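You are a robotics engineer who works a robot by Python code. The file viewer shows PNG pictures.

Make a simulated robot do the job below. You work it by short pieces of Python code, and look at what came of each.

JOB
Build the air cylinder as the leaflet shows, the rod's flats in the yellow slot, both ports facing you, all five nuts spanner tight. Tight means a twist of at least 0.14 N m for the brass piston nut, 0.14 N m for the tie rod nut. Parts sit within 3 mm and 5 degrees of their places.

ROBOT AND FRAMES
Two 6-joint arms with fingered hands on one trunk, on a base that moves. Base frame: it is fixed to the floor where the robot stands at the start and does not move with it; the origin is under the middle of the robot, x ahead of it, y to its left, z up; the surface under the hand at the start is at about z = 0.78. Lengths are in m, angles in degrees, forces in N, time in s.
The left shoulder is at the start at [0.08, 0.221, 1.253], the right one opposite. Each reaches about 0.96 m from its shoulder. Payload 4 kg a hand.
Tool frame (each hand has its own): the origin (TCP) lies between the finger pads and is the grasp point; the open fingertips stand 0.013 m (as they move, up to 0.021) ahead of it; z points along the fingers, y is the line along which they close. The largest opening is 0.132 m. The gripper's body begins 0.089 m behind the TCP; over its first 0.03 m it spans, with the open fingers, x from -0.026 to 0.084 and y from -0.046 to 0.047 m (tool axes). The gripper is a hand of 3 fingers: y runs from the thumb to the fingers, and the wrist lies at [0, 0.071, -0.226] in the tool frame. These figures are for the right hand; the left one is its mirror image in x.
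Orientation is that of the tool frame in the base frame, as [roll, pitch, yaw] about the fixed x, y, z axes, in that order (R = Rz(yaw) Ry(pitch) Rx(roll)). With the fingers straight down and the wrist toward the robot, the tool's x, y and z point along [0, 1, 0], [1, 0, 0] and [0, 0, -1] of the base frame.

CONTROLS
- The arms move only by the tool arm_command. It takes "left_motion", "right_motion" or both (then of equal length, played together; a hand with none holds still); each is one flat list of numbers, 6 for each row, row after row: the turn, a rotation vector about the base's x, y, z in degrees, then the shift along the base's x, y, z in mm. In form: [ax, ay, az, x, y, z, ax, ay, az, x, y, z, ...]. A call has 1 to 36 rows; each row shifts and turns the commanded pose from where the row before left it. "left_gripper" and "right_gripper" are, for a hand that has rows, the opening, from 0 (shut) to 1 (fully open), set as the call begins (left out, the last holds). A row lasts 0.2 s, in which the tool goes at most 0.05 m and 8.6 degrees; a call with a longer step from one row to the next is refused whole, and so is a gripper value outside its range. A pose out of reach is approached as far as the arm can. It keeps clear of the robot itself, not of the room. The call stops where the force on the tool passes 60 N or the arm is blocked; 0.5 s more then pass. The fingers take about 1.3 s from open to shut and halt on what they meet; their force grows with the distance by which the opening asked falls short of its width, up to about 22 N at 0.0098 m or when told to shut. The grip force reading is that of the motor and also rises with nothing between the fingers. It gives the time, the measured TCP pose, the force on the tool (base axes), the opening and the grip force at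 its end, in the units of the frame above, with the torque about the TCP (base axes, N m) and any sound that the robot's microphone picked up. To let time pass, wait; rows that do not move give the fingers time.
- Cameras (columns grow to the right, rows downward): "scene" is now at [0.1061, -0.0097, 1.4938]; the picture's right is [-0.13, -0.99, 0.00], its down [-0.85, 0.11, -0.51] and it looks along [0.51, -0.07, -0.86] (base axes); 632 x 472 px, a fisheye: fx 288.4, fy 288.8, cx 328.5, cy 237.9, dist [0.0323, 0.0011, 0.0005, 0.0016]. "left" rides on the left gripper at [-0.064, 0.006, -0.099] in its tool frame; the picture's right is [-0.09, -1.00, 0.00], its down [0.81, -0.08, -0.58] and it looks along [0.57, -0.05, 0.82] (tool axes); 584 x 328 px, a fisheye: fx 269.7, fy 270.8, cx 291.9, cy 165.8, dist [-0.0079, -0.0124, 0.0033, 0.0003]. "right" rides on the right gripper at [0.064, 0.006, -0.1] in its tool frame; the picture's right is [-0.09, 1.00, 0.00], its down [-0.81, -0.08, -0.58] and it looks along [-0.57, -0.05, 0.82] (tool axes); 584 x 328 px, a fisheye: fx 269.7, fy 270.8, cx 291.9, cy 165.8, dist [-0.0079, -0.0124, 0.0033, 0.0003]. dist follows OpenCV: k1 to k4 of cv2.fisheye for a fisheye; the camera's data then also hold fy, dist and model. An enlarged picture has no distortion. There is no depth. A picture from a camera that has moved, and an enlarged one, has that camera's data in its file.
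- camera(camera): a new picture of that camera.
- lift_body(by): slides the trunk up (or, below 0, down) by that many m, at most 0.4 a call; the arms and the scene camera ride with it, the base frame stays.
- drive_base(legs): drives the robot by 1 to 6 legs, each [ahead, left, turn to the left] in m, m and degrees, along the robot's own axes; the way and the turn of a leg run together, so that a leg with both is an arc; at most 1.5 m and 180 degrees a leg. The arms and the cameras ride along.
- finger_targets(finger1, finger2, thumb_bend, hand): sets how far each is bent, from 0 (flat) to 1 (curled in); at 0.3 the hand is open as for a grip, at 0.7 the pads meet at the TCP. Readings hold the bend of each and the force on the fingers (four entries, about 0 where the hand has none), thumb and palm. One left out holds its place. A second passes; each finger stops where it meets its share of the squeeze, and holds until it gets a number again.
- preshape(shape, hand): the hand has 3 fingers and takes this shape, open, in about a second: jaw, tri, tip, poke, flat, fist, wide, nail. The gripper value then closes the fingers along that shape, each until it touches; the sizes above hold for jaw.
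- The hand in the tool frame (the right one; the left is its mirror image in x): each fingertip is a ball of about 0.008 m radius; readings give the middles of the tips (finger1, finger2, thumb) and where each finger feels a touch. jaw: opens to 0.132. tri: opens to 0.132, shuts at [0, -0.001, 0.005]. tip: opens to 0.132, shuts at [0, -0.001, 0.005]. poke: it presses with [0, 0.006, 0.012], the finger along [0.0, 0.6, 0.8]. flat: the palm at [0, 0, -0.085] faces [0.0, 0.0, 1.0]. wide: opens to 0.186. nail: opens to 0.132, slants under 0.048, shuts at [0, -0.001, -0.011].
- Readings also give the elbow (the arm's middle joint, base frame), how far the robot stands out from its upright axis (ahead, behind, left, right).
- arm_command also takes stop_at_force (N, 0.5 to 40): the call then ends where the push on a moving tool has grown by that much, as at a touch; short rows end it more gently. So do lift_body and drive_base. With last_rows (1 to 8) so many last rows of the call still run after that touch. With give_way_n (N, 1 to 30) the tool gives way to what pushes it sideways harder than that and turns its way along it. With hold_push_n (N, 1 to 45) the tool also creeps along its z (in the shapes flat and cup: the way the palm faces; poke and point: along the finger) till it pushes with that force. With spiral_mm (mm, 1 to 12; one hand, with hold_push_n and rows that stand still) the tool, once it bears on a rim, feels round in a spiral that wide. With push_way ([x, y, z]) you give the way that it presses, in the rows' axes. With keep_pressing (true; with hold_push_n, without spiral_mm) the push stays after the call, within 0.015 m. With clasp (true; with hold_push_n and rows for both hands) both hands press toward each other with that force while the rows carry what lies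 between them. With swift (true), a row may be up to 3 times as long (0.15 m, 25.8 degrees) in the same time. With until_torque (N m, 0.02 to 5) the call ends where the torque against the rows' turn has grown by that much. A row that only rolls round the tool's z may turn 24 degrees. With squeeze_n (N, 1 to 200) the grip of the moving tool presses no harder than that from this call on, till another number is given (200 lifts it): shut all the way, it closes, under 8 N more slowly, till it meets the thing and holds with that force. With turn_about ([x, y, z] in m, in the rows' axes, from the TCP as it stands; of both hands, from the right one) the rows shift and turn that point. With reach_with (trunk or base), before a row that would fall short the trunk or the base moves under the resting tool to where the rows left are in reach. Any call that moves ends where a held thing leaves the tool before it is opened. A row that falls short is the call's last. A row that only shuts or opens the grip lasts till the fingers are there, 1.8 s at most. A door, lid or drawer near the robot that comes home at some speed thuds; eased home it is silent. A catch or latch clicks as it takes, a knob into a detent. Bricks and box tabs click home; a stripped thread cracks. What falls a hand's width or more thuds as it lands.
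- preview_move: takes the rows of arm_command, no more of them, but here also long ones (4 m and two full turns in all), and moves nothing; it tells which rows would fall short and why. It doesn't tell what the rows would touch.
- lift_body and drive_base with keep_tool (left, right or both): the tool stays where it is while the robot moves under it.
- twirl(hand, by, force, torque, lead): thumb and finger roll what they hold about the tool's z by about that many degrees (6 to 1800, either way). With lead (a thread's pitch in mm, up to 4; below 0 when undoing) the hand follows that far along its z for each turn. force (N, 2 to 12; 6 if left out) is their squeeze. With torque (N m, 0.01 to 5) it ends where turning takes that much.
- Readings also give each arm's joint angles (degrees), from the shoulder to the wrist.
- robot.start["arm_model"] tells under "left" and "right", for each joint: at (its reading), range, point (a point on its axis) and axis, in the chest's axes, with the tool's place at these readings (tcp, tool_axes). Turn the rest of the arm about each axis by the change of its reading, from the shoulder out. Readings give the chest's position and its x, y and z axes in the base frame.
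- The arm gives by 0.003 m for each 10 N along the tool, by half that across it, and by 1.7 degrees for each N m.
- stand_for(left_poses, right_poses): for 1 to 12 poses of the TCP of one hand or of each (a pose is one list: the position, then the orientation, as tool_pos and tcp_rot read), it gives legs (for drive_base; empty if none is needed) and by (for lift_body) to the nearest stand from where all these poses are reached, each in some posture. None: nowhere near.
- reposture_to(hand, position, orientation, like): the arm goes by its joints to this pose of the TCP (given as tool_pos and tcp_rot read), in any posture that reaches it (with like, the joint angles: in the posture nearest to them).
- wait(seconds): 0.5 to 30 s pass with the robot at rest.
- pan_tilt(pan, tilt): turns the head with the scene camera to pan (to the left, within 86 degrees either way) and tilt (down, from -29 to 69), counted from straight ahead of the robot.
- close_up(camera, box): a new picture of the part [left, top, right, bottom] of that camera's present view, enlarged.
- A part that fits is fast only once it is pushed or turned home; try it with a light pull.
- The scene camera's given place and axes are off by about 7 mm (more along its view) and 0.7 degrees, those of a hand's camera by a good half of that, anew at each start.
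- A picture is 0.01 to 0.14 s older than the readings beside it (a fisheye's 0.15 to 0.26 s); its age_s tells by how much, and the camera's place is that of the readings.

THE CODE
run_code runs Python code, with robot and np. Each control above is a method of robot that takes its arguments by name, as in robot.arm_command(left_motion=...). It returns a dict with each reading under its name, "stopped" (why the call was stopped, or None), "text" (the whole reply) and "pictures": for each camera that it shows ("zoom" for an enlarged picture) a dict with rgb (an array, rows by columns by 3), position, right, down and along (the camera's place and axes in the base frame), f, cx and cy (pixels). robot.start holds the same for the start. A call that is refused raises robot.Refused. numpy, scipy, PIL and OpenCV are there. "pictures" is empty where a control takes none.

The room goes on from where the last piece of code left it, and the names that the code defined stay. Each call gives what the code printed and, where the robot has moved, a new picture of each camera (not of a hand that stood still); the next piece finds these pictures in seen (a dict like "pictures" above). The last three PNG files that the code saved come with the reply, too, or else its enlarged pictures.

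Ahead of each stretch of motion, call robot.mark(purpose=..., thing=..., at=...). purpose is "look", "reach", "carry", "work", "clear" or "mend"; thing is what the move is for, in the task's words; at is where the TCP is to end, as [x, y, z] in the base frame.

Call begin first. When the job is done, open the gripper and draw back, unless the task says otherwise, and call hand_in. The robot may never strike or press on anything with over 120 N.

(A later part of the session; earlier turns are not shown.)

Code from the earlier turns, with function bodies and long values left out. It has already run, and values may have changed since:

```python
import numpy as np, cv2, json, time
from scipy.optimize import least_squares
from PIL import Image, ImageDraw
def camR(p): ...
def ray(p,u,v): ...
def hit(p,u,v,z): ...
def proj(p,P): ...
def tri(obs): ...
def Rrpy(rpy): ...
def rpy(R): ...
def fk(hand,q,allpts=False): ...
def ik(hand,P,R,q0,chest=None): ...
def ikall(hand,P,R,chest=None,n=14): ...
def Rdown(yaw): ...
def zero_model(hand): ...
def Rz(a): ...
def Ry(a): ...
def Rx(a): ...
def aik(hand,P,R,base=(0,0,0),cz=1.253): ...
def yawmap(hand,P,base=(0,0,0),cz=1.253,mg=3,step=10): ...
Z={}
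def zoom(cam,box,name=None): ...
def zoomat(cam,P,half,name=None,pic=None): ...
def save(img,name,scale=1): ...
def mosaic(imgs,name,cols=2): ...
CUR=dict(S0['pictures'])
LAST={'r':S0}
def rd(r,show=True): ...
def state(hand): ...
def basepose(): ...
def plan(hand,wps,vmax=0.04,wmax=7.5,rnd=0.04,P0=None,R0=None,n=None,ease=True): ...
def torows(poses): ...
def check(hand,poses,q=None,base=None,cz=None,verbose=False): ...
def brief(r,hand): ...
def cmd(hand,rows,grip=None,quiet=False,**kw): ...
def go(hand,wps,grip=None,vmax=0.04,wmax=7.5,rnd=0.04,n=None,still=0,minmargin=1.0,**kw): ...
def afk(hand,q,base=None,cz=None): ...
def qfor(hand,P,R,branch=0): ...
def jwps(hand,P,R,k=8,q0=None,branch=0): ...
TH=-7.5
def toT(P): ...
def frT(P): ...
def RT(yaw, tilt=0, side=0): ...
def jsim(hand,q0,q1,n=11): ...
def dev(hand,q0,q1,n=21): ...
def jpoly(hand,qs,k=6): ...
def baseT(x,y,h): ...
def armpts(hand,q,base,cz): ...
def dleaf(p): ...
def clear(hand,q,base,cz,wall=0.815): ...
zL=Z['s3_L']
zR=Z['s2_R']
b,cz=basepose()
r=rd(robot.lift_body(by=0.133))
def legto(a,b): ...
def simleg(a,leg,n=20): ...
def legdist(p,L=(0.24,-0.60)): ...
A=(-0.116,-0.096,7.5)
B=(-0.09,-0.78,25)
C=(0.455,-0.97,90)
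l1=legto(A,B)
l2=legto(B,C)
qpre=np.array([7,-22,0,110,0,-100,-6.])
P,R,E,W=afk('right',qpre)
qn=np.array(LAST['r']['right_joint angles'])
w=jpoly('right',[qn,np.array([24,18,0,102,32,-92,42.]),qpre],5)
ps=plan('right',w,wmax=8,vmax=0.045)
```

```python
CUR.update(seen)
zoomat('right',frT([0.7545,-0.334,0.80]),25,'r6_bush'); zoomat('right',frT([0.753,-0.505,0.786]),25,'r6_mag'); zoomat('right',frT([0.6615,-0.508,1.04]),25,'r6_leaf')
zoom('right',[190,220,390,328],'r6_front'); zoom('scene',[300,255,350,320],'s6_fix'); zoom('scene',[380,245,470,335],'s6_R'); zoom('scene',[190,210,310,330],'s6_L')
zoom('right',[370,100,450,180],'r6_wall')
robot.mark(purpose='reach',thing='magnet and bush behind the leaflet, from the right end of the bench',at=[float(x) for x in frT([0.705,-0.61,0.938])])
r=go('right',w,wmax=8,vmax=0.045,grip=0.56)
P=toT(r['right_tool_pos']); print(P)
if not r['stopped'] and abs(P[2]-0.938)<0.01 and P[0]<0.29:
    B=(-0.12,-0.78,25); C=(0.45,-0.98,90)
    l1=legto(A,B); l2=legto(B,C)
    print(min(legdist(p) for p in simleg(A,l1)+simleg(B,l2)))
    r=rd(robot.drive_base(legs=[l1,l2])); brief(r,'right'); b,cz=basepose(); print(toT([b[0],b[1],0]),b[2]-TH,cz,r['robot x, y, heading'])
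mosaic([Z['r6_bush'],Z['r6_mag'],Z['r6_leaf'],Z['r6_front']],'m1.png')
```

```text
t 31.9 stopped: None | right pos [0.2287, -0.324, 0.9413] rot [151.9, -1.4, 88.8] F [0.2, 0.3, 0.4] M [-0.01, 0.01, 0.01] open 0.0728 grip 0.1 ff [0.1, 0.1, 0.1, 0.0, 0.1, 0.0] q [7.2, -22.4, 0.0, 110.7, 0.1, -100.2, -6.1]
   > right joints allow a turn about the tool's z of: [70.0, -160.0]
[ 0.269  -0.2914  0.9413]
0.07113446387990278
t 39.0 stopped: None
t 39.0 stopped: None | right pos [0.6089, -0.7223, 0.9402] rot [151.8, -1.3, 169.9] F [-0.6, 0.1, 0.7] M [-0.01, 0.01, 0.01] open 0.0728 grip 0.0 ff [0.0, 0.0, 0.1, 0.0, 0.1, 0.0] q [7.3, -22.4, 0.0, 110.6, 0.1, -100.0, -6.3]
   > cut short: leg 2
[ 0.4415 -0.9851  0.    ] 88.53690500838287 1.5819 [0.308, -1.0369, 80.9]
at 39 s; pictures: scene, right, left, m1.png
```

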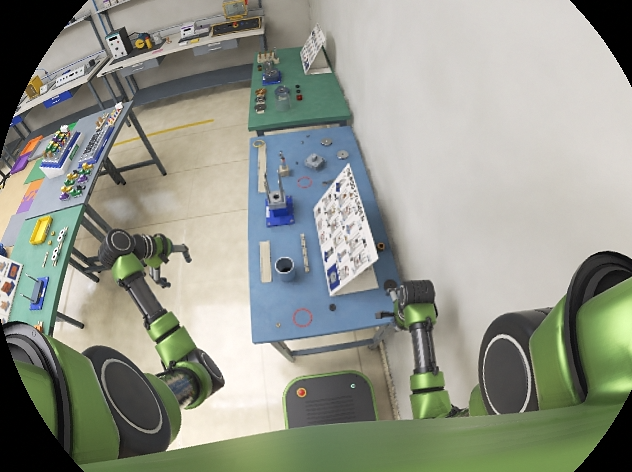

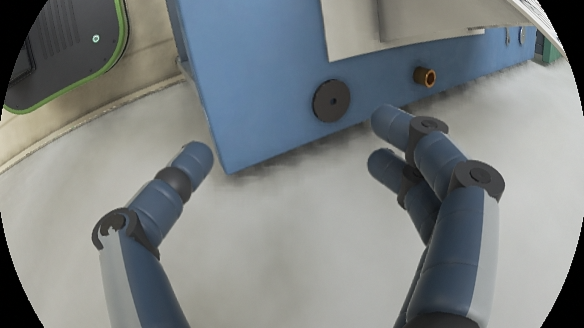

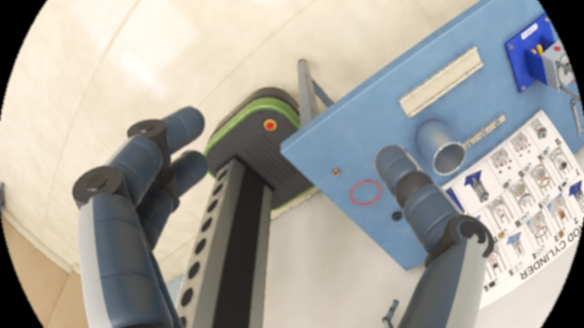

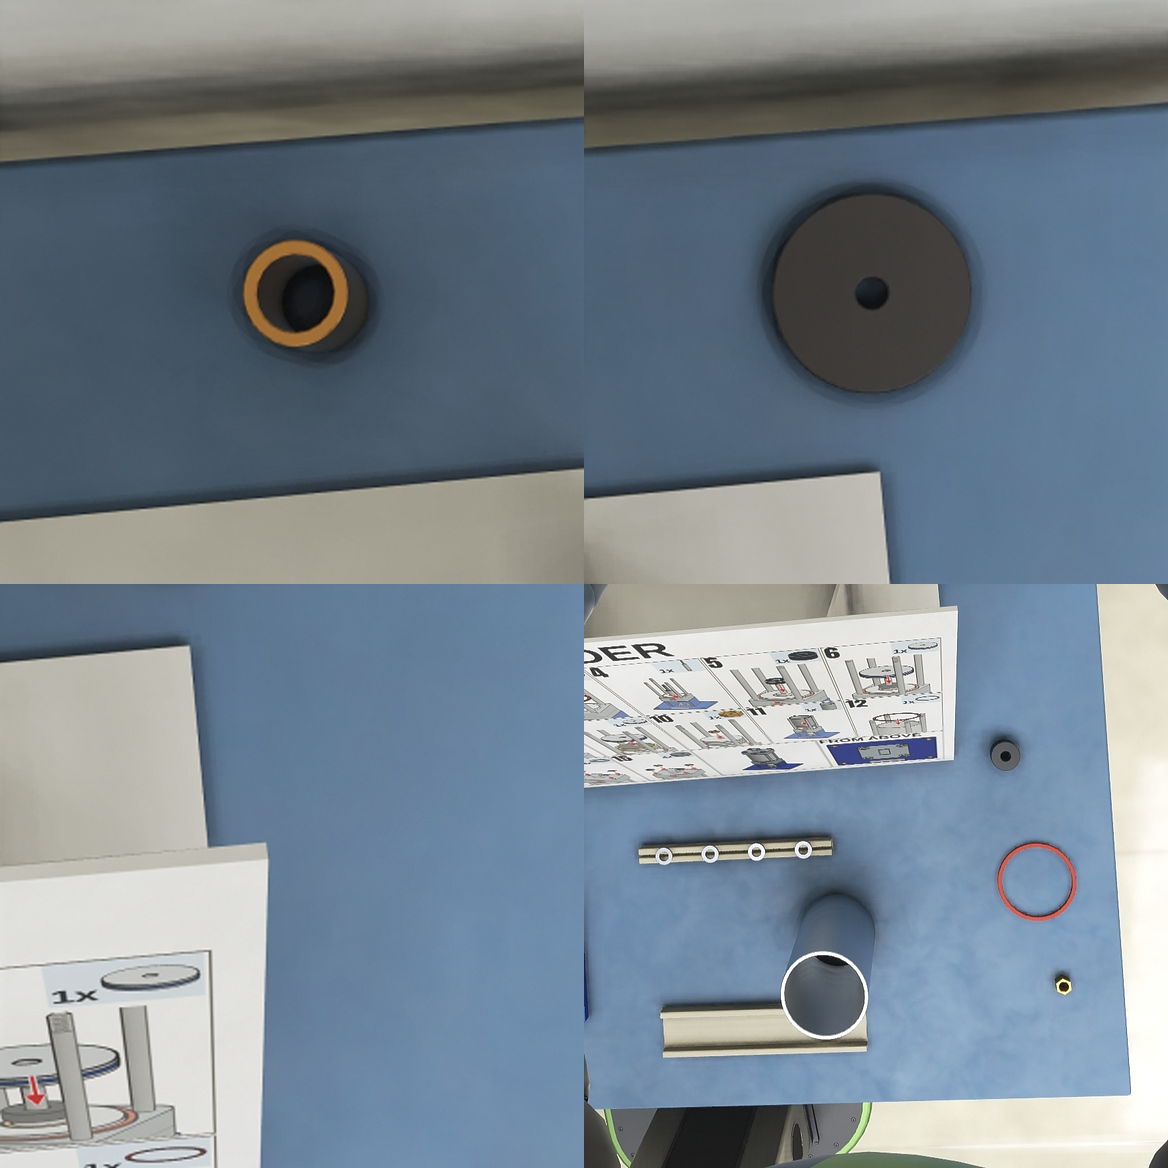

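```python
print(LAST['r']['text'])
CUR.update(seen)
a=zoom('scene',[360,300,480,430],'s7_wall'); b=zoom('scene',[250,320,400,420],'s7_end'); c=zoom('scene',[330,220,450,340],'s7_gap'); d=zoom('right',[300,55,445,135],'r7_both')
mosaic([a,b,c,d],'m1.png')
e=zoom('right',[305,75,357,127],'r7_mag'); f=zoom('right',[405,55,445,97],'r7_bush'); g=zoom('right',[30,20,230,190],'r7_wall'); h=zoom('left',[510,20,584,95],'l7_fix')
mosaic([e,f,g,h],'m2.png')
```

```text
clock: 39.0
left_tool_pos: [-0.0072, -0.4933, 1.1161]
left_tcp_rot: [180.0, -0.2, -54.2]
left_force: [0.2, -0.1, 0.7]
left_moment: [0.01, -0.01, 0.01]
left_opening: 0.0793
left_finger_force: 0.0
left_shape: jaw
left_bend: [0.46, 0.46, 0.46]
left_finger forces: [0.1, 0.0, 0.0, 0.1, 0.0, 0.0]
left_fingertips: [[-0.012, 0.0467, 0.0048], [0.0119, 0.0479, 0.0043], [0.0, -0.0481, 0.0044]]
left_joint angles: [32.6, 9.7, 0.0, 107.5, 40.1, -103.4, 116.8]
left_elbow: [0.0673, -0.833, 1.218]
right_tool_pos: [0.6089, -0.7223, 0.9402]
right_tcp_rot: [151.8, -1.3, 169.9]
right_force: [-0.6, 0.1, 0.7]
right_moment: [-0.01, 0.01, 0.01]
right_opening: 0.0728
right_finger_force: 0.0
right_shape: jaw
right_bend: [0.48, 0.48, 0.48]
right_finger forces: [0.0, 0.0, 0.1, 0.0, 0.1, 0.0]
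right_fingertips: [[0.0116, 0.0457, 0.0049], [-0.0122, 0.0453, 0.0055], [0.0003, -0.0465, 0.0043]]
right_joint angles: [7.3, -22.4, 0.0, 110.6, 0.1, -100.0, -6.3]
right_elbow: [0.5154, -1.0954, 1.2211]
trunk travel left (down, up): [-0.835, 0.005]
robot x, y, heading: [0.308, -1.0369, 80.9]
stands out: [0.552, 0.29, 0.514, 0.298]
chest position: [0.3097, -1.0343, 1.5819]
chest axes: [[0.1558, 0.9878, -0.0008], [-0.9878, 0.1558, -0.0018], [-0.0017, 0.0011, 1.0]]
head pan, tilt: [-7.5, 58.9]
cut short: leg 2
at 39 s; pictures: m1.png, m2.png
```

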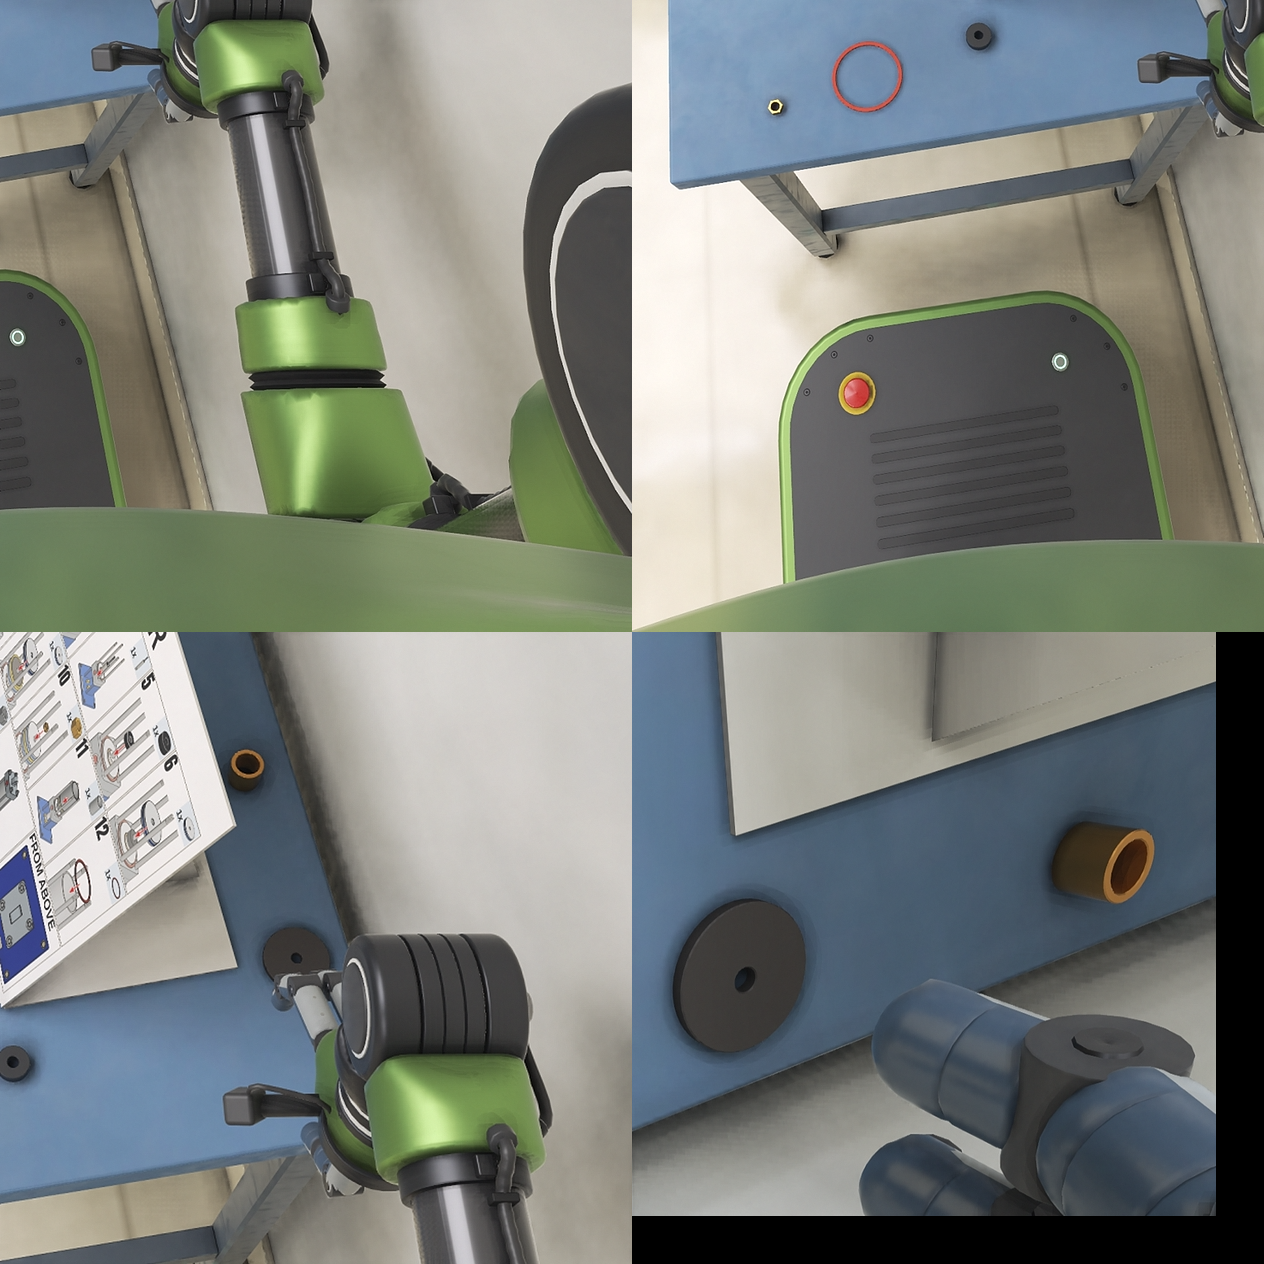

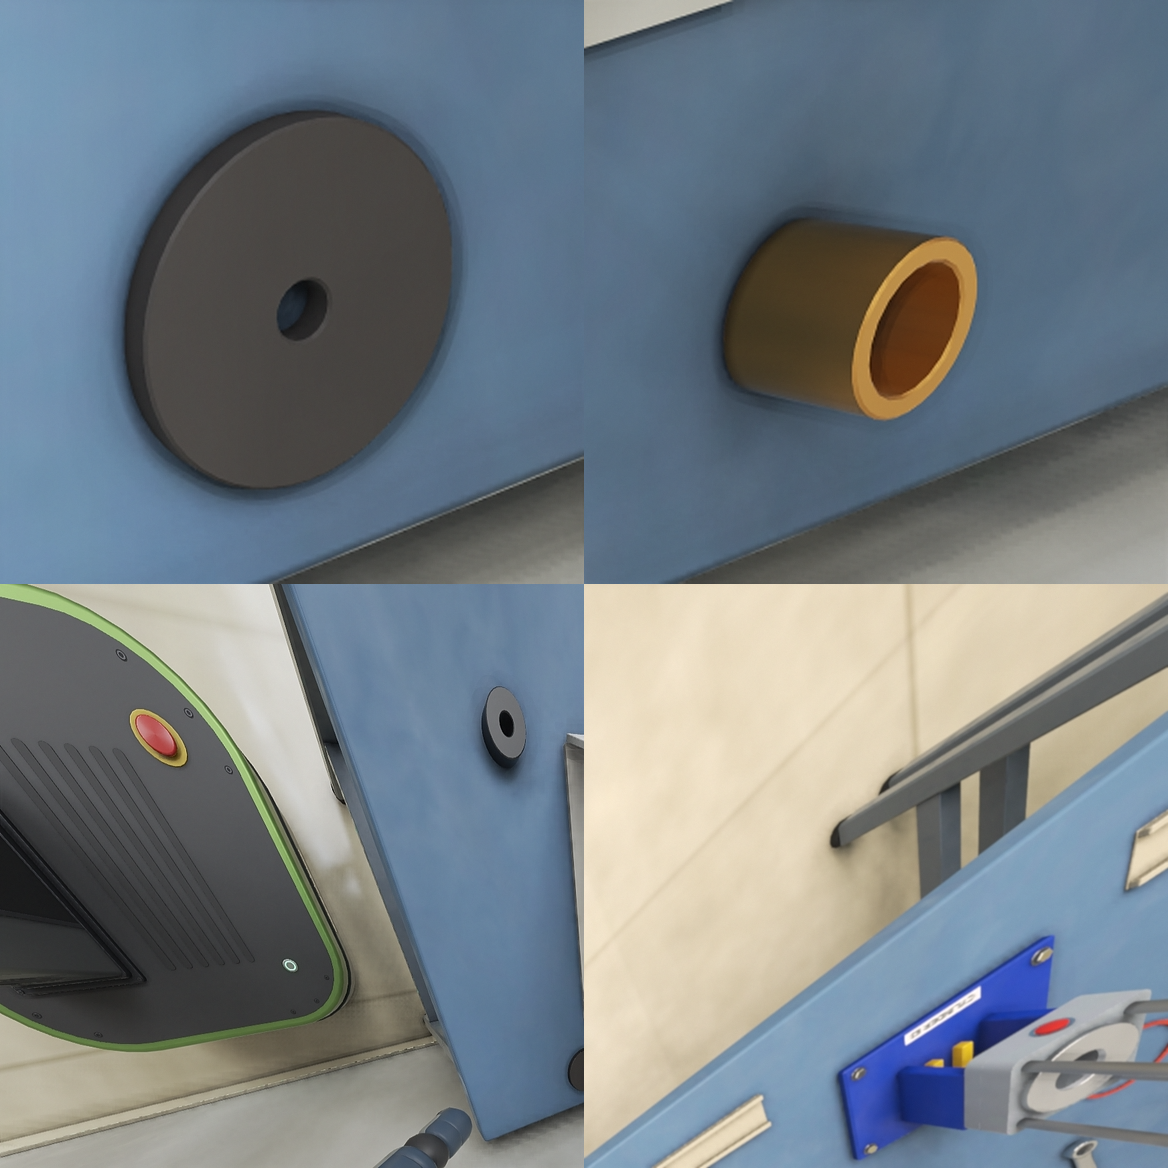

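```python
zm7=Z['r7_mag']; zb7=Z['r7_bush']; g=Z['s7_gap']
for nm,o in dict(mag=[(Z['r5_mag'],283,287),(Z['r6_mag'],288,293),(zm7,304,309)],bush=[(Z['r5_bush'],296,303),(Z['r6_bush'],296,293),(zb7,332,328)],
   leaf=[(Z['r5_stand'],504,307),(Z['r6_leaf'],266,260),(g,236,194)],plate=[(Z['r5_mag'],294,518),(Z['r6_mag'],296,472),(Z['r7_both'],104,203)]).items():
    X,res=tri(o); print(nm,toT(X),res*1000,'first two',toT(tri(o[:2])[0]))
print('mag from r7',toT(hit(zm7,304,309,0.785)),'scene',toT(hit(g,296,325,0.785)))
print('bush from r7',toT(hit(zb7,332,328,0.805)),'scene',toT(hit(g,247,132,0.805)))
print('back edge r7',toT(hit(zm7,280,580,0.78)),toT(hit(zb7,580,383,0.78)),'scene',toT(hit(g,252,2,0.78)),toT(hit(g,345,310,0.78)))
e=Z['s7_end']
print('legs',toT(hit(e,196,248,0.0)),toT(hit(e,497,195,0.0)))
for zz in (0.12,0.2): print('bar',toT(hit(e,200,232,zz)),toT(hit(e,495,185,zz)),'base front',toT(hit(e,330,300,zz+0.1)))
w=Z['s7_wall']
print('skirt foot',toT(hit(w,112,180,0)),toT(hit(w,188,505,0)),'skirt top',[toT(hit(w,213,505,zz)) for zz in (0.08,0.1)])
w=Z['r7_wall']
print('skirt foot r',toT(hit(w,10,528,0)),toT(hit(w,420,452,0)),'top',[toT(hit(w,10,556,zz)) for zz in (0.08,0.1)])
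# thickness of magnet, height of bush
def height(p,uv_top,uv_bot,z0=0.78):
    B=hit(p,*uv_bot,z0); zs=np.linspace(z0,z0+0.2,2001); pts=proj(p,np.c_[np.full_like(zs,B[0]),np.full_like(zs,B[1]),zs]); i=np.argmin(np.linalg.norm(pts-np.array(uv_top),axis=1)); return zs[i]-z0
print('mag t',height(zm7,(147,300),(127,300)),'bush h',height(zb7,(272,345),(140,318)))
```

```text
mag [ 0.7543 -0.5054  0.7852] [1.4406 0.5664 1.9413] first two [ 0.7572 -0.5061  0.7572]
bush [ 0.7558 -0.3346  0.8046] [1.3747 0.6291 2.001 ] first two [ 0.7551 -0.3337  0.8024]
leaf [ 0.6676 -0.5078  1.0308] [3.7451 3.0272 6.5552] first two [ 0.6674 -0.5033  1.0644]
plate [ 0.7064 -0.5042  0.7825] [1.3077 0.5369 1.7761] first two [ 0.7076 -0.5057  0.7322]
mag from r7 [ 0.7563 -0.506   0.785 ] scene [ 0.7595 -0.5175  0.785 ]
bush from r7 [ 0.7575 -0.3358  0.805 ] scene [ 0.7592 -0.3495  0.805 ]
back edge r7 [ 0.8011 -0.5099  0.78  ] [ 0.8024 -0.2185  0.78  ] scene [ 0.8057 -0.2033  0.78  ] [ 0.8036 -0.5094  0.78  ]
legs [ 0.2771 -0.6322  0.    ] [ 0.7744 -0.6296  0.    ]
bar [ 0.2967 -0.6275  0.12  ] [ 0.7537 -0.6316  0.12  ] base front [ 0.4752 -0.7574  0.22  ]
bar [ 0.3041 -0.6396  0.2   ] [ 0.7396 -0.6435  0.2   ] base front [ 0.4742 -0.7637  0.3   ]
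skirt foot [ 0.8229 -0.6405  0.    ] [ 0.8198 -1.1013  0.    ] skirt top [array([ 0.8389, -1.0974,  0.08  ]), array([ 0.8345, -1.0949,  0.1   ])]
skirt foot r [ 0.7497 -1.5426  0.    ] [ 0.8049 -0.6599  0.    ] top [array([ 0.7926, -1.5211,  0.08  ]), array([ 0.7892, -1.5033,  0.1   ])]
mag t 0.0041999999999999815 bush h 0.024699999999999944
at 39 s; pictures: none, as the robot has not moved
```

```python
def baseTnow():
    b,cz=basepose(); p=toT([b[0],b[1],0]); return (p[0],p[1],b[2]-TH)
l=legto(baseTnow(),(0.46,-0.892,90)); print(l)
r=rd(robot.drive_base(legs=[l])); brief(r,'right'); print(baseTnow())
def pathclear(hand,ps,wall=0.822):
    b,cz=basepose(); q=np.array(LAST['r'][hand+'_joint angles'])
    for p,R in ps:
        q,m=min(aik(hand,p,R,b,cz),key=lambda t:np.abs(t[0]-q).max())
        print(np.round(toT(p),3),np.round(q),round(m),clear(hand,q,b,cz,wall))
MAG=np.array([0.7555,-0.5058,0.78])
w=[(frT([0.752,-0.535,0.885]),RT(188,0,14)),(frT([MAG[0],MAG[1]-0.001,0.825]),RT(190))]
ps=plan('right',w,vmax=0.025,wmax=5); pathclear('right',ps)
```

```text
[0.0933318444909647, -0.017312654570964384, 1.463094991617126]
t 43.3 stopped: stopped in leg 1: the robot was blocked (the scanner: something stands in the base's way); the commanded pose is now the measured one
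t 43.3 stopped: stopped in leg 1: the robot was blocked (the scanner: something stands in the base's way); the commanded pose is now the measured one | right pos [0.6264, -0.6533, 0.9398] rot [151.9, -1.4, 170.8] F [-0.6, -0.1, -0.9] M [0.0, -0.01, -0.02] open 0.0728 grip 0.1 ff [0.1, 0.0, 0.0, 0.1, 0.0, 0.0] q [7.3, -22.4, 0.0, 110.5, 0.1, -100.0, -6.3]
   > stops so far: 1
   > stopped in leg 1: the robot was blocked (the scanner: something stands in the base's way); the commanded pose is now the measured one
(np.float64(0.4570455330109492), np.float64(-0.9196109863755063), np.float64(89.55058970893222))
[ 0.706 -0.566  0.94 ] [   7.  -22.    0.  111.    0. -100.   -6.] 15 leaf 0.080 cam wall 0.049 wrist
[ 0.712 -0.562  0.933] [   8.  -20.    0.  108.   -1. -102.   -8.] 13 leaf 0.073 cam wall 0.045 wrist
[ 0.724 -0.554  0.919] [   9.  -16.    0.  103.   -4. -104.  -12.] 11 leaf 0.061 cam wall 0.036 wrist
[ 0.735 -0.546  0.905] [  10.  -13.    0.   98.   -6. -105.  -15.] 10 leaf 0.053 cam wall 0.028 wrist
[ 0.745 -0.538  0.889] [  10.   -8.    0.   91.   -9. -106.  -17.] 9 leaf 0.048 cam wall 0.023 wrist
[ 0.751 -0.529  0.872] [  10.   -4.    0.   83.  -11. -107.  -19.] 8 leaf 0.043 wrist wall 0.019 wrist
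[ 0.754 -0.52   0.853] [  10.    2.    0.   74.  -12. -107.  -19.] 8 leaf 0.030 wrist wall 0.017 wrist
[ 0.755 -0.511  0.834] [   9.    8.    0.   62.  -12. -106.  -18.] 9 leaf 0.019 wrist wall 0.017 wrist
[ 0.755 -0.507  0.825] [   9.   11.    0.   55.  -13. -105.  -18.] 10 leaf 0.017 wrist wall 0.017 wrist
at 43 s; pictures: scene, right, left
```

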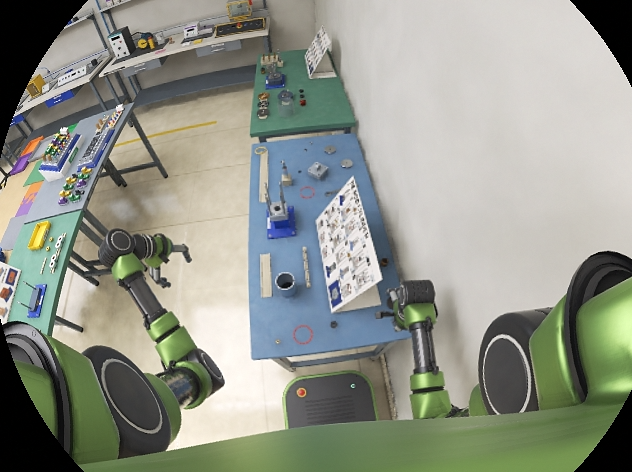

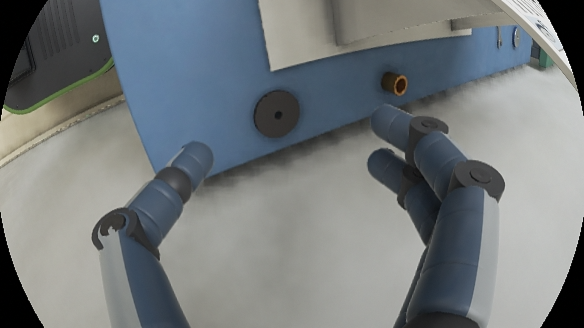

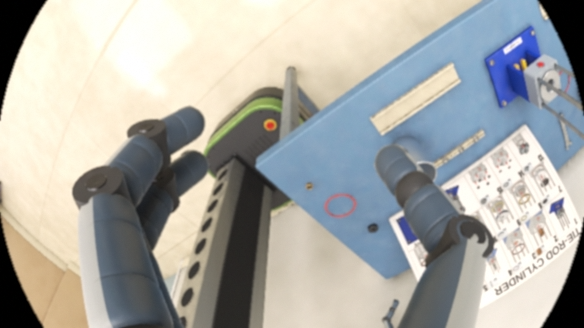

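```python
from scipy.ndimage import map_coordinates, gaussian_filter
CUR.update(seen)
def circ(C,r,n=72,R=None,a0=0,a1=360):
    t=np.radians(np.linspace(a0,a1,n,endpoint=(a1-a0)<360)); p=np.c_[r*np.cos(t),r*np.sin(t),0*t]
    return np.array(C)+(p if R is None else p@np.array(R).T)
def edges(p,pts3,C,win,sign=0,chan=None,sig=1.2):
    im=p['rgb'].astype(float); 
    ims=[gaussian_filter(im[...,c],sig) for c in range(3)] if chan is None else [gaussian_filter(im@np.array(chan,float),sig)]
    uv=proj(p,pts3); uvo=proj(p,pts3+(pts3-np.array(C))*0.01); 
    tg=np.gradient(uv,axis=0); nr=np.c_[tg[:,1],-tg[:,0]]; nr/=np.linalg.norm(nr,axis=1)[:,None]
    nr*=np.sign(np.sum(nr*(uvo-uv),1))[:,None]
    s=np.arange(-win,win+0.01,0.25); out=[];st=[]
    for q,n in zip(uv,nr):
        xs=q[0]+s*n[0]; ys=q[1]+s*n[1]
        if xs.min()<1 or ys.min()<1 or xs.max()>im.shape[1]-2 or ys.max()>im.shape[0]-2: out.append(q); st.append(0); continue
        g=np.array([np.gradient(map_coordinates(i,[ys,xs],order=1),s) for i in ims])
        m=np.linalg.norm(g,axis=0) if sign==0 else sign*g.sum(0)
        k=np.argmax(m); out.append(q+s[k]*n); st.append(m[k] if 0<k<len(s)-1 else 0)
    return np.array(out),np.array(st),nr
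def fitcirc(p,C,r,free='xy',wins=(14,6,3),sign=0,chan=None,arcs=((0,360),),R=None,minst=1.0,n=90):
    C=np.array(C,float); 
    def pts(C,r): return [circ(C,r,max(int(n*(b-a)/360),6),R,a,b) for a,b in arcs]
    for win in wins:
        E=[edges(p,P,C,win,sign,chan) for P in pts(C,r)]
        e=np.vstack([x[0] for x in E]); st=np.concatenate([x[1] for x in E]); nr=np.vstack([x[2] for x in E]); ok=st>minst
        def unpack(x):
            c=C.copy(); rr=r
            for k,v in zip(free,x):
                if k=='r': rr=r+v/1000
                else: c['xyz'.index(k)]+=v/1000
            return c,rr
        def f(x):
            c,rr=unpack(x); return np.sum((proj(p,np.vstack(pts(c,rr)))-e)*nr,1)[ok]
        s=least_squares(f,np.zeros(len(free)),loss='cauchy',f_scale=max(win/6,0.6)); C,r=unpack(s.x)
    return C,r,dict(rms=round(float(np.median(np.abs(s.fun))),2),n=int(ok.sum()),inl=int((np.abs(s.fun)<1).sum()))
def overlay(p,curves,pts=(),scale=2,col=(0,255,0)):
    im=Image.fromarray(p['rgb'].astype(np.uint8)).resize((p['rgb'].shape[1]*scale,p['rgb'].shape[0]*scale),Image.BICUBIC); d=ImageDraw.Draw(im)
    for c in curves:
        for u,v in (proj(p,c)+0.5)*scale-0.5: d.ellipse([u-0.9,v-0.9,u+0.9,v+0.9],fill=col)
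    for P in pts:
        u,v=(proj(p,P)+0.5)*scale-0.5; d.line([u-6,v,u+6,v],fill=(255,0,255)); d.line([u,v-6,u,v+6],fill=(255,0,255))
    return np.array(im)
zm=zoomat('right',frT(MAG),28,'r8_mag'); zb=zoomat('right',frT([0.7567,-0.335,0.795]),22,'r8_bush')
C,rr,i=fitcirc(zm,frT([MAG[0],MAG[1],0.7848]),0.0262,'xyr',arcs=((0,170),)); print(toT(C),rr,i)
C2,r2,i=fitcirc(zb,frT([0.7567,-0.335,0.805]),0.0138,'xyr',sign=-1,chan=(1,0.3,-1)); print(toT(C2),r2,i)
mosaic([overlay(zm,[circ(C,rr),circ(C,0.0044)],scale=1),overlay(zb,[circ(C2,r2),circ(C2-[0,0,0.025],r2)],scale=1)],'m1.png')
a=zoom('right',[160,125,240,205],'r8_th'); b=zoom('right',[355,95,455,195],'r8_fi')
P,R=state('right'); ft=np.array(LAST['r']['right_fingertips']); 
def ball(p,C,r=0.008):
    d=C-p['position']; L=np.linalg.norm(d); d/=L; u=np.cross(d,[0,0,1.]); u/=np.linalg.norm(u); v=np.cross(d,u)
    return circ(C-d*r*r/L,r*np.sqrt(1-(r/L)**2),60,np.c_[u,v,d])
mosaic([overlay(a,[ball(a,P+R@ft[2])],scale=1),overlay(b,[ball(b,P+R@ft[0]),ball(b,P+R@ft[1])],scale=1)],'m2.png')
```

```text
[ 0.7564 -0.5074  0.7848] 0.027598749843689364 {'rms': 0.68, 'n': 35, 'inl': 22}
[ 0.7577 -0.3364  0.805 ] 0.013969953660819564 {'rms': 0.25, 'n': 90, 'inl': 83}
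at 43 s; pictures: m1.png, m2.png
```

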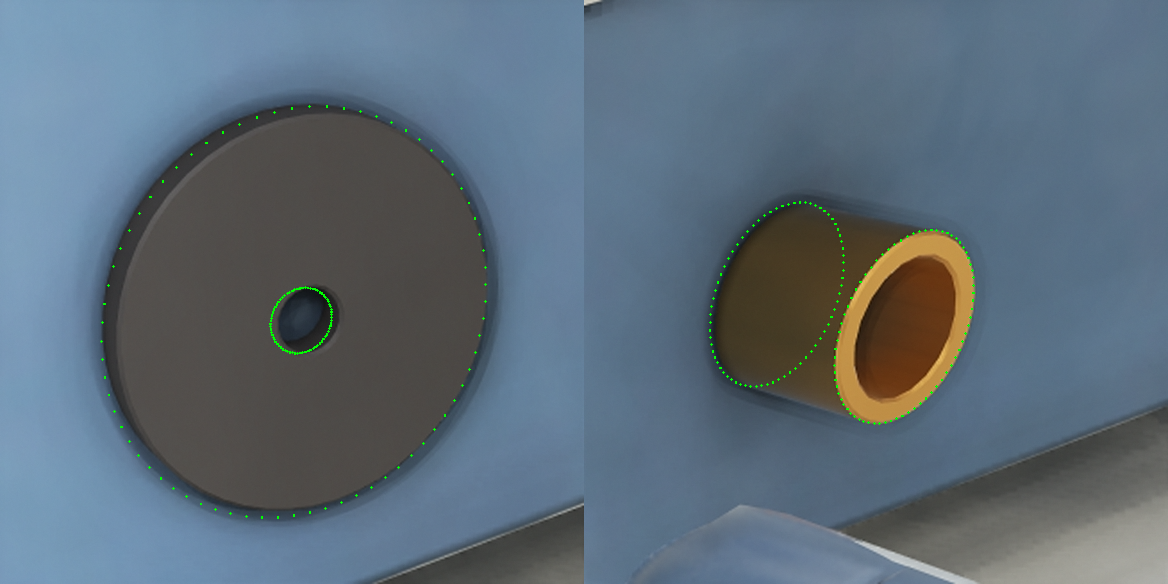

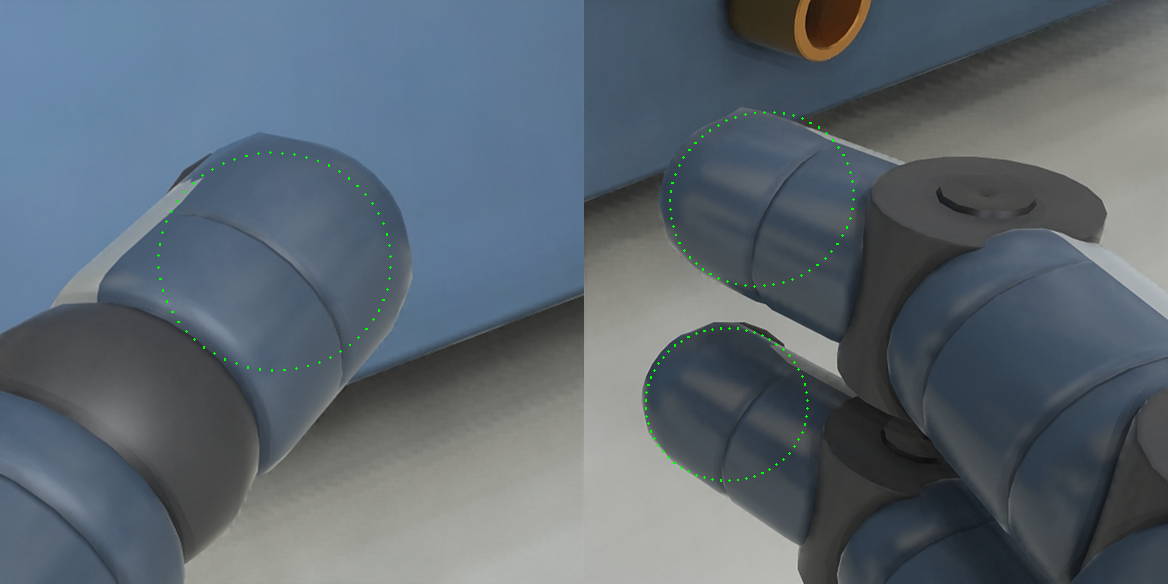

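```python
MAG=np.array([0.7562,-0.5062,0.78])
w=[(frT([0.750,-0.535,0.885]),RT(188,0,14)),(frT([MAG[0],MAG[1]-0.001,0.818]),RT(190))]
robot.mark(purpose='reach',thing='magnet disc',at=[float(x) for x in frT([MAG[0],MAG[1]-0.001,0.793])])
r=go('right',w,vmax=0.022,wmax=4.5,grip=0.49); print(toT(r['right_tool_pos']),r['right_fingertips'])
CUR.update({k:v for k,v in r['pictures'].items()})
a=zoom('scene',[345,240,455,350],'s9_gap'); b=zoom('right',[190,60,400,270],'r9_mag'); mosaic([a,b],'m1.png')
```

```text
t 45.7 stopped: None | right pos [0.6825, -0.6018, 0.8177] rot [179.9, 0.0, -177.3] F [-0.5, -0.2, 0.9] M [0.0, -0.01, 0.03] open 0.0642 grip 0.0 ff [0.0, 0.1, 0.1, 0.0, 0.0, 0.0] q [8.6, 11.6, 0.0, 53.6, -12.4, -103.0, -17.8]
   > right joints allow a turn about the tool's z of: [190.0, -150.0]
   > stops so far: 1
[ 0.7552 -0.5076  0.8177] [[0.0119, 0.0401, 0.0047], [-0.012, 0.0401, 0.0054], [-0.0002, -0.0429, 0.0043]]
at 46 s; pictures: scene, right, m1.png
```

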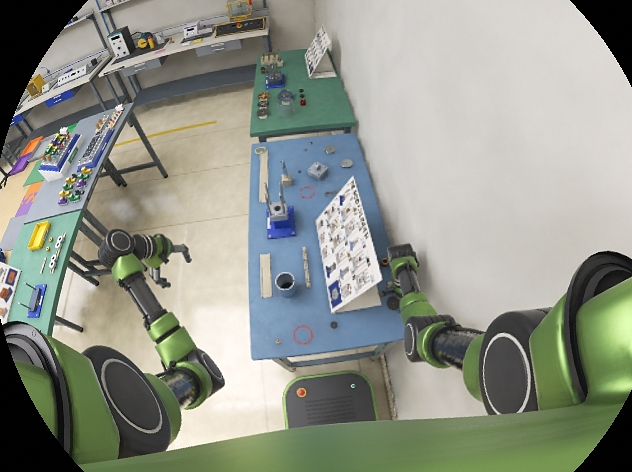

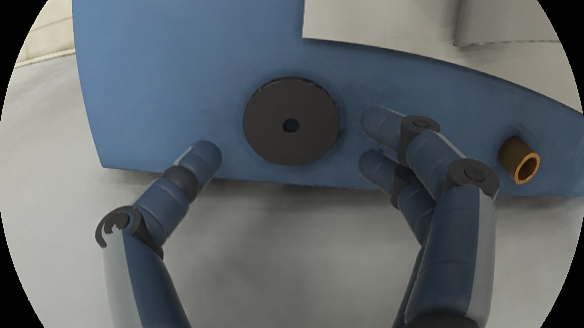

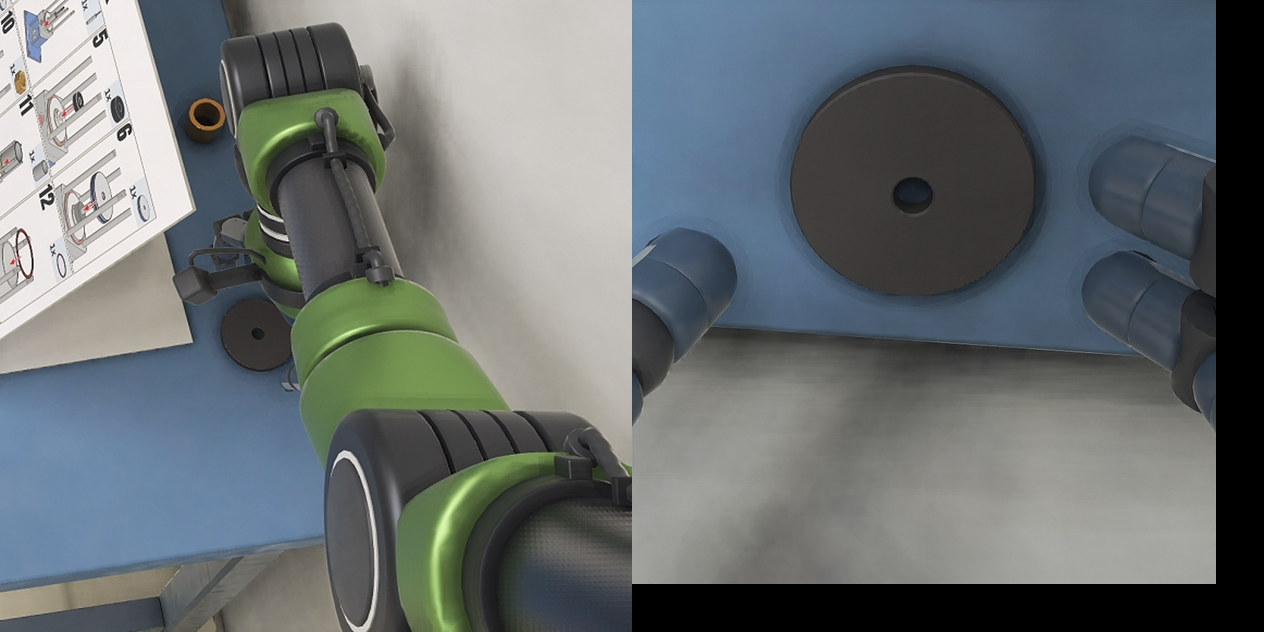

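```python
z=Z['r9_mag']
C,rr,i=fitcirc(z,hit(z,281,195,0.785),0.0046,'xyr',wins=(4,2)); print(toT(C),rr,i)
C1,rr1,i=fitcirc(z,C,0.0265,'xyr',arcs=((-100,80),),wins=(6,3)); print(toT(C1),rr1,i)
X,res=tri([(z,*proj(z,C)),(Z['r8_mag'],308,317),(Z['r7_mag'],304,309)]); print(toT(X),res)
P,R=state('right'); print('in tool',R.T@(C-P))
tgt=np.array([C[0],C[1],0.7965])+R@np.array([0,0.0005,0])
r=go('right',[(tgt,RT(190))],vmax=0.008)
P,R=state('right')
r=cmd('right',[0,0,0,tgt[0]*1000-P[0]*1000,tgt[1]*1000-P[1]*1000,-1.5]+[0,0,0,0,0,-1.2]*5,stop_at_force=2.5); print(r['right_fingertips'])
```

```text
[ 0.758  -0.5066  0.785 ] 0.004450908969621045 {'rms': 0.22, 'n': 90, 'inl': 90}
[ 0.7583 -0.5067  0.785 ] 0.026873101267256373 {'rms': 0.17, 'n': 45, 'inl': 38}
[ 0.7562 -0.5068  0.7863] [0.0011 0.0006 0.0005]
in tool [-0.0029  0.0004  0.0327]
t 47.1 stopped: None | right pos [0.6873, -0.6007, 0.7954] rot [-179.9, 0.0, -177.9] F [-0.3, -0.2, 0.1] M [0.01, 0.01, 0.0] open 0.0642 grip 0.1 ff [0.0, 0.1, 0.0, 0.0, 0.1, 0.1] q [9.1, 15.3, 0.0, 44.0, -12.3, -97.4, -16.7]
   > right joints allow a turn about the tool's z of: [190.0, -140.0]
   > stops so far: 1
t 48.5 stopped: stopped in row 5 (right hand): the force on the tool changed by as much as was asked; the commanded pose now lies on the row's line, as far along as the tool got | right pos [0.6849, -0.5986, 0.7939] rot [-179.9, 0.0, -177.8] F [0.8, 0.7, 0.4] M [0.01, -0.01, 0.02] open 0.0647 grip 0.1 ff [0.1, 0.2, 0.0, 0.0, 0.0, 0.0] q [8.8, 15.7, 0.0, 43.0, -12.1, -96.8, -16.3]
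   > right joints allow a turn about the tool's z of: [190.0, -140.0]
   > stops so far: 1
   > stopped in row 5 (right hand): the force on the tool changed by as much as was asked; the commanded pose now lies on the row's line, as far along as the tool got
[[0.0119, 0.0401, 0.0047], [-0.012, 0.0401, 0.0054], [-0.0002, -0.0429, 0.0043]]
at 49 s; pictures: scene, right
```

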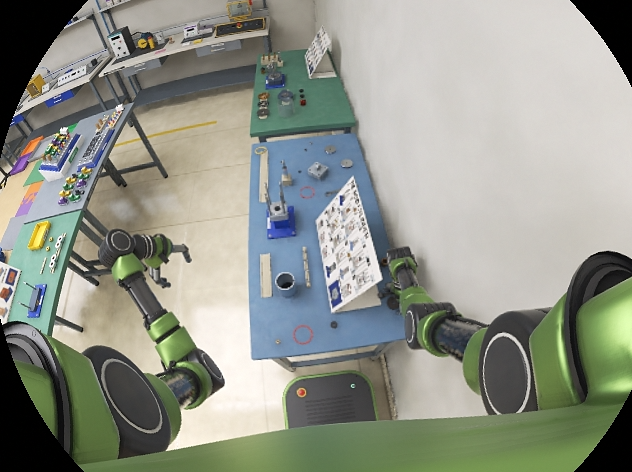

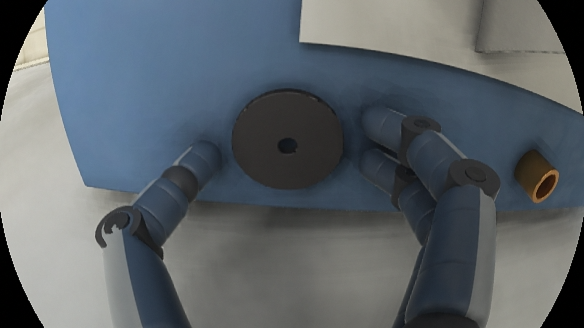

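```python
robot.mark(purpose='carry',thing='magnet disc, out from behind the leaflet',at=[float(x) for x in frT([0.26,-0.52,0.794])])
r=cmd('right',[0,0,0,0,0,0],grip=0.0,squeeze_n=8); print(r['right_fingertips'])
r=cmd('right',[0,0,0,0,0,3,0,0,0,0,0,5,0,0,0,0,0,6]); print(r['right_fingertips'])
CUR.update(r['pictures']); b=zoom('right',[190,60,400,270],'r10_mag'); save(b,'m1.png')
```

```text
t 49.8 stopped: None | right pos [0.6848, -0.5994, 0.7941] rot [-179.9, 0.1, -177.8] F [-0.4, -0.8, 1.9] M [0.05, 0.01, 0.02] open 0.0456 grip 5.0 ff [1.2, 2.2, 0.1, 0.0, 2.2, 0.0] q [8.8, 15.7, 0.0, 42.9, -12.1, -96.8, -16.3]
   > left_mean force: [0.34, -0.01, 0.26]
   > right_mean force: [-0.13, -0.01, 1.61]
   > right_touch: [[0.0094, 0.0286, 0.0116], [-0.011, 0.0264, 0.0107], [0.0, -0.0266, 0.009]]
   > right joints allow a turn about the tool's z of: [190.0, -140.0]
   > stops so far: 1
[[0.0119, 0.0319, 0.005], [-0.0119, 0.0304, 0.0051], [0.0, -0.0322, 0.0043]]
t 51.0 stopped: stopped in row 3 (right hand): the held thing left the tool; the commanded pose is now the measured one | right pos [0.6841, -0.5991, 0.8026] rot [-179.9, 0.0, -177.8] F [-0.2, 0.3, -0.4] M [0.01, 0.01, -0.01] open 0.0286 grip 8.2 ff [0.0, 0.0, 0.0, 0.0, 0.0, 0.1] q [8.7, 14.3, 0.0, 46.5, -12.1, -99.0, -16.7]
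   > right joints allow a turn about the tool's z of: [190.0, -150.0]
   > stops so far: 1
   > stopped in row 3 (right hand): the held thing left the tool; the commanded pose is now the measured one
[[0.012, 0.0189, 0.0034], [-0.012, 0.0188, 0.0036], [0.0001, -0.0174, 0.0007]]
at 52 s; pictures: scene, right, m1.png
```

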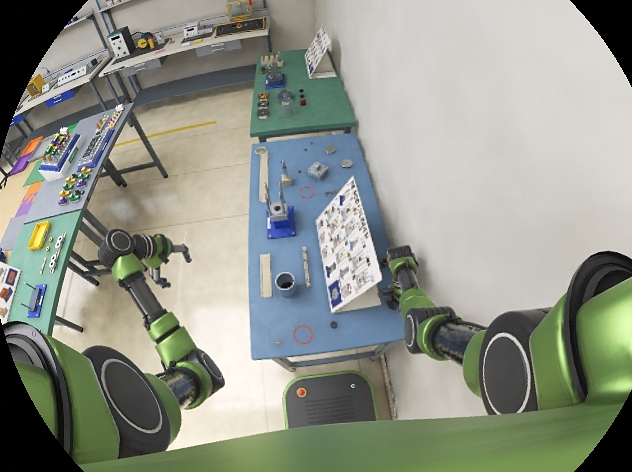

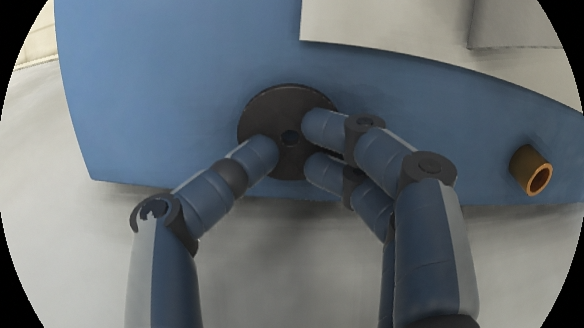

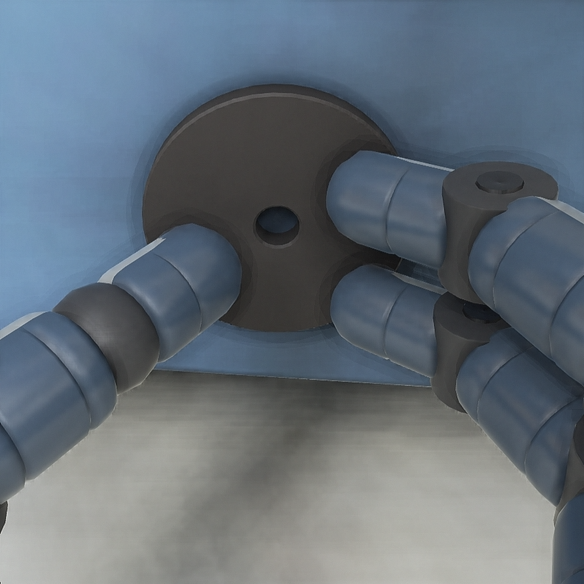

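```python
robot.mark(purpose='mend',thing='magnet disc, grip anew with the nails',at=[0.685,-0.599,0.81])
r=cmd('right',[0,0,0,0,0,7],grip=0.45,squeeze_n=200)
r=rd(robot.preshape(shape='nail',hand='right')); brief(r,'right'); print(r['right_fingertips'],r['right_bend'])
r=cmd('right',[0,0,0,0,0,0],grip=0.43); print(r['right_fingertips'],r['right_bend'])
CUR.update(r['pictures']); b=zoom('right',[160,60,430,300],'r11_mag'); save(b,'m1.png',1.5)
```

```text
t 52.7 stopped: None | right pos [0.6839, -0.6007, 0.8099] rot [-179.9, 0.0, -177.8] F [0.4, -0.4, -0.1] M [0.01, -0.01, -0.03] open 0.0578 grip 0.1 ff [0.0, 0.1, 0.0, 0.0, 0.0, 0.0] q [8.7, 13.3, 0.0, 49.4, -12.2, -100.8, -17.1]
   > right joints allow a turn about the tool's z of: [190.0, -150.0]
   > stops so far: 1
t 53.6 stopped: None
t 53.6 stopped: None | right pos [0.6839, -0.6004, 0.8098] rot [-179.9, 0.0, -177.8] F [-0.7, -0.1, 0.1] M [-0.01, 0.01, 0.01] open 0.1312 grip 0.1 ff [0.1, 0.0, 0.1, 0.1, 0.1, 0.0] q [8.7, 13.3, 0.0, 49.4, -12.2, -100.8, -17.1]
   > stops so far: 1
[[0.0117, 0.0737, 0.0062], [-0.0125, 0.0742, 0.0053], [0.0007, -0.074, 0.0049]] [0.31, 0.31, 0.3]
t 56.1 stopped: None | right pos [0.6839, -0.6004, 0.8099] rot [-179.9, 0.0, -177.8] F [0.7, -0.2, -0.2] M [0.04, 0.02, 0.02] open 0.0576 grip 0.0 ff [0.0, 0.0, 0.2, 0.0, 0.0, 0.1] q [8.7, 13.3, 0.0, 49.4, -12.2, -100.8, -17.1]
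   > left_mean force: [-0.04, 0.1, 0.06]
   > right_mean force: [-0.01, -0.13, 0.04]
   > right joints allow a turn about the tool's z of: [190.0, -150.0]
   > stops so far: 1
[[0.0121, 0.032, -0.0032], [-0.0119, 0.0322, -0.0042], [0.0003, -0.031, -0.0072]] [0.57, 0.57, 0.48]
at 56 s; pictures: scene, right, m1.png
```

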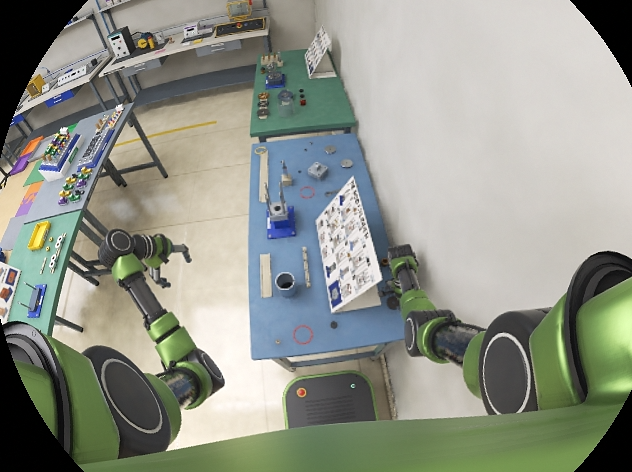

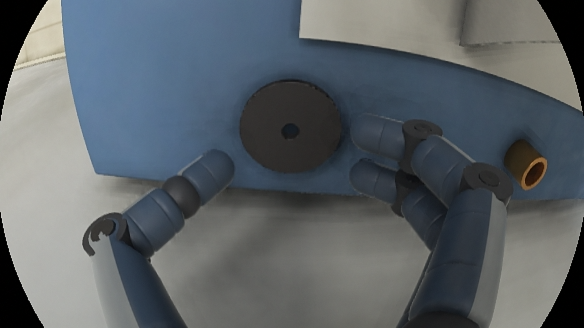

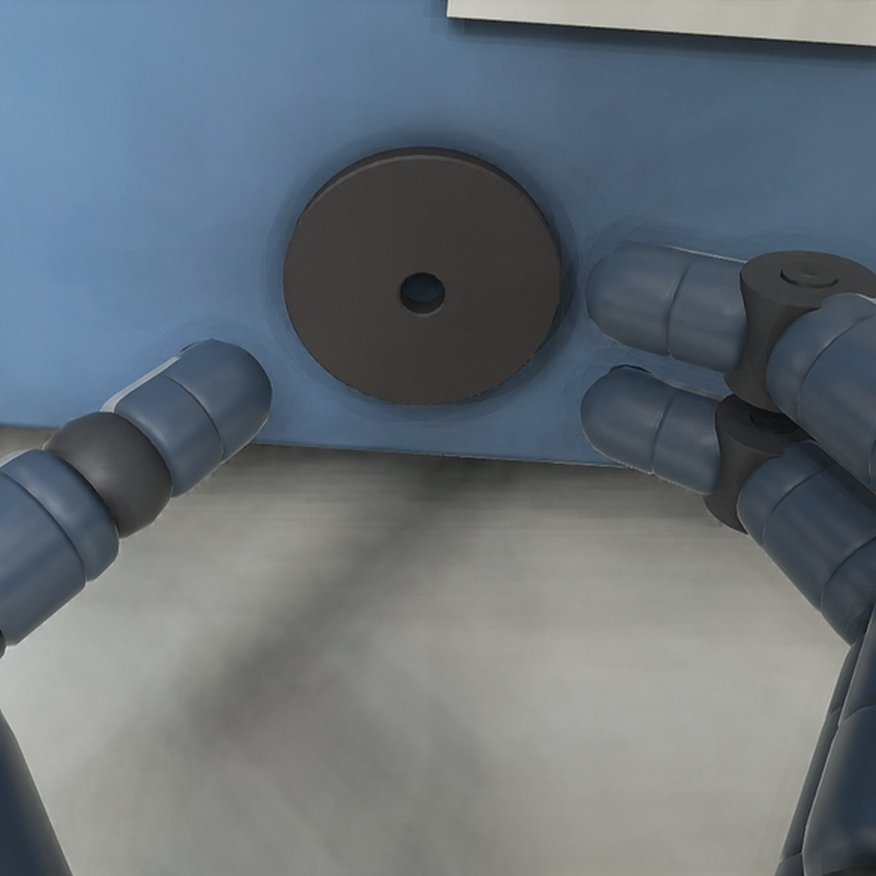

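```python
P,R=state('right'); ft=np.array(LAST['r']['right_fingertips'])
a=zoomat('right',P+R@ft[2],32); b=zoomat('right',P+R@ft[0],32); c=zoomat('right',P+R@ft[1],32)
Pl_,Rl_=state('left'); d=zoomat('scene',Pl_,25)
mosaic([overlay(a,[ball(a,P+R@ft[2])],scale=1),overlay(b,[ball(b,P+R@ft[0])],scale=1),overlay(c,[ball(c,P+R@ft[1])],scale=1),d],'m1.png')
```

```text
at 56 s; pictures: m1.png
```

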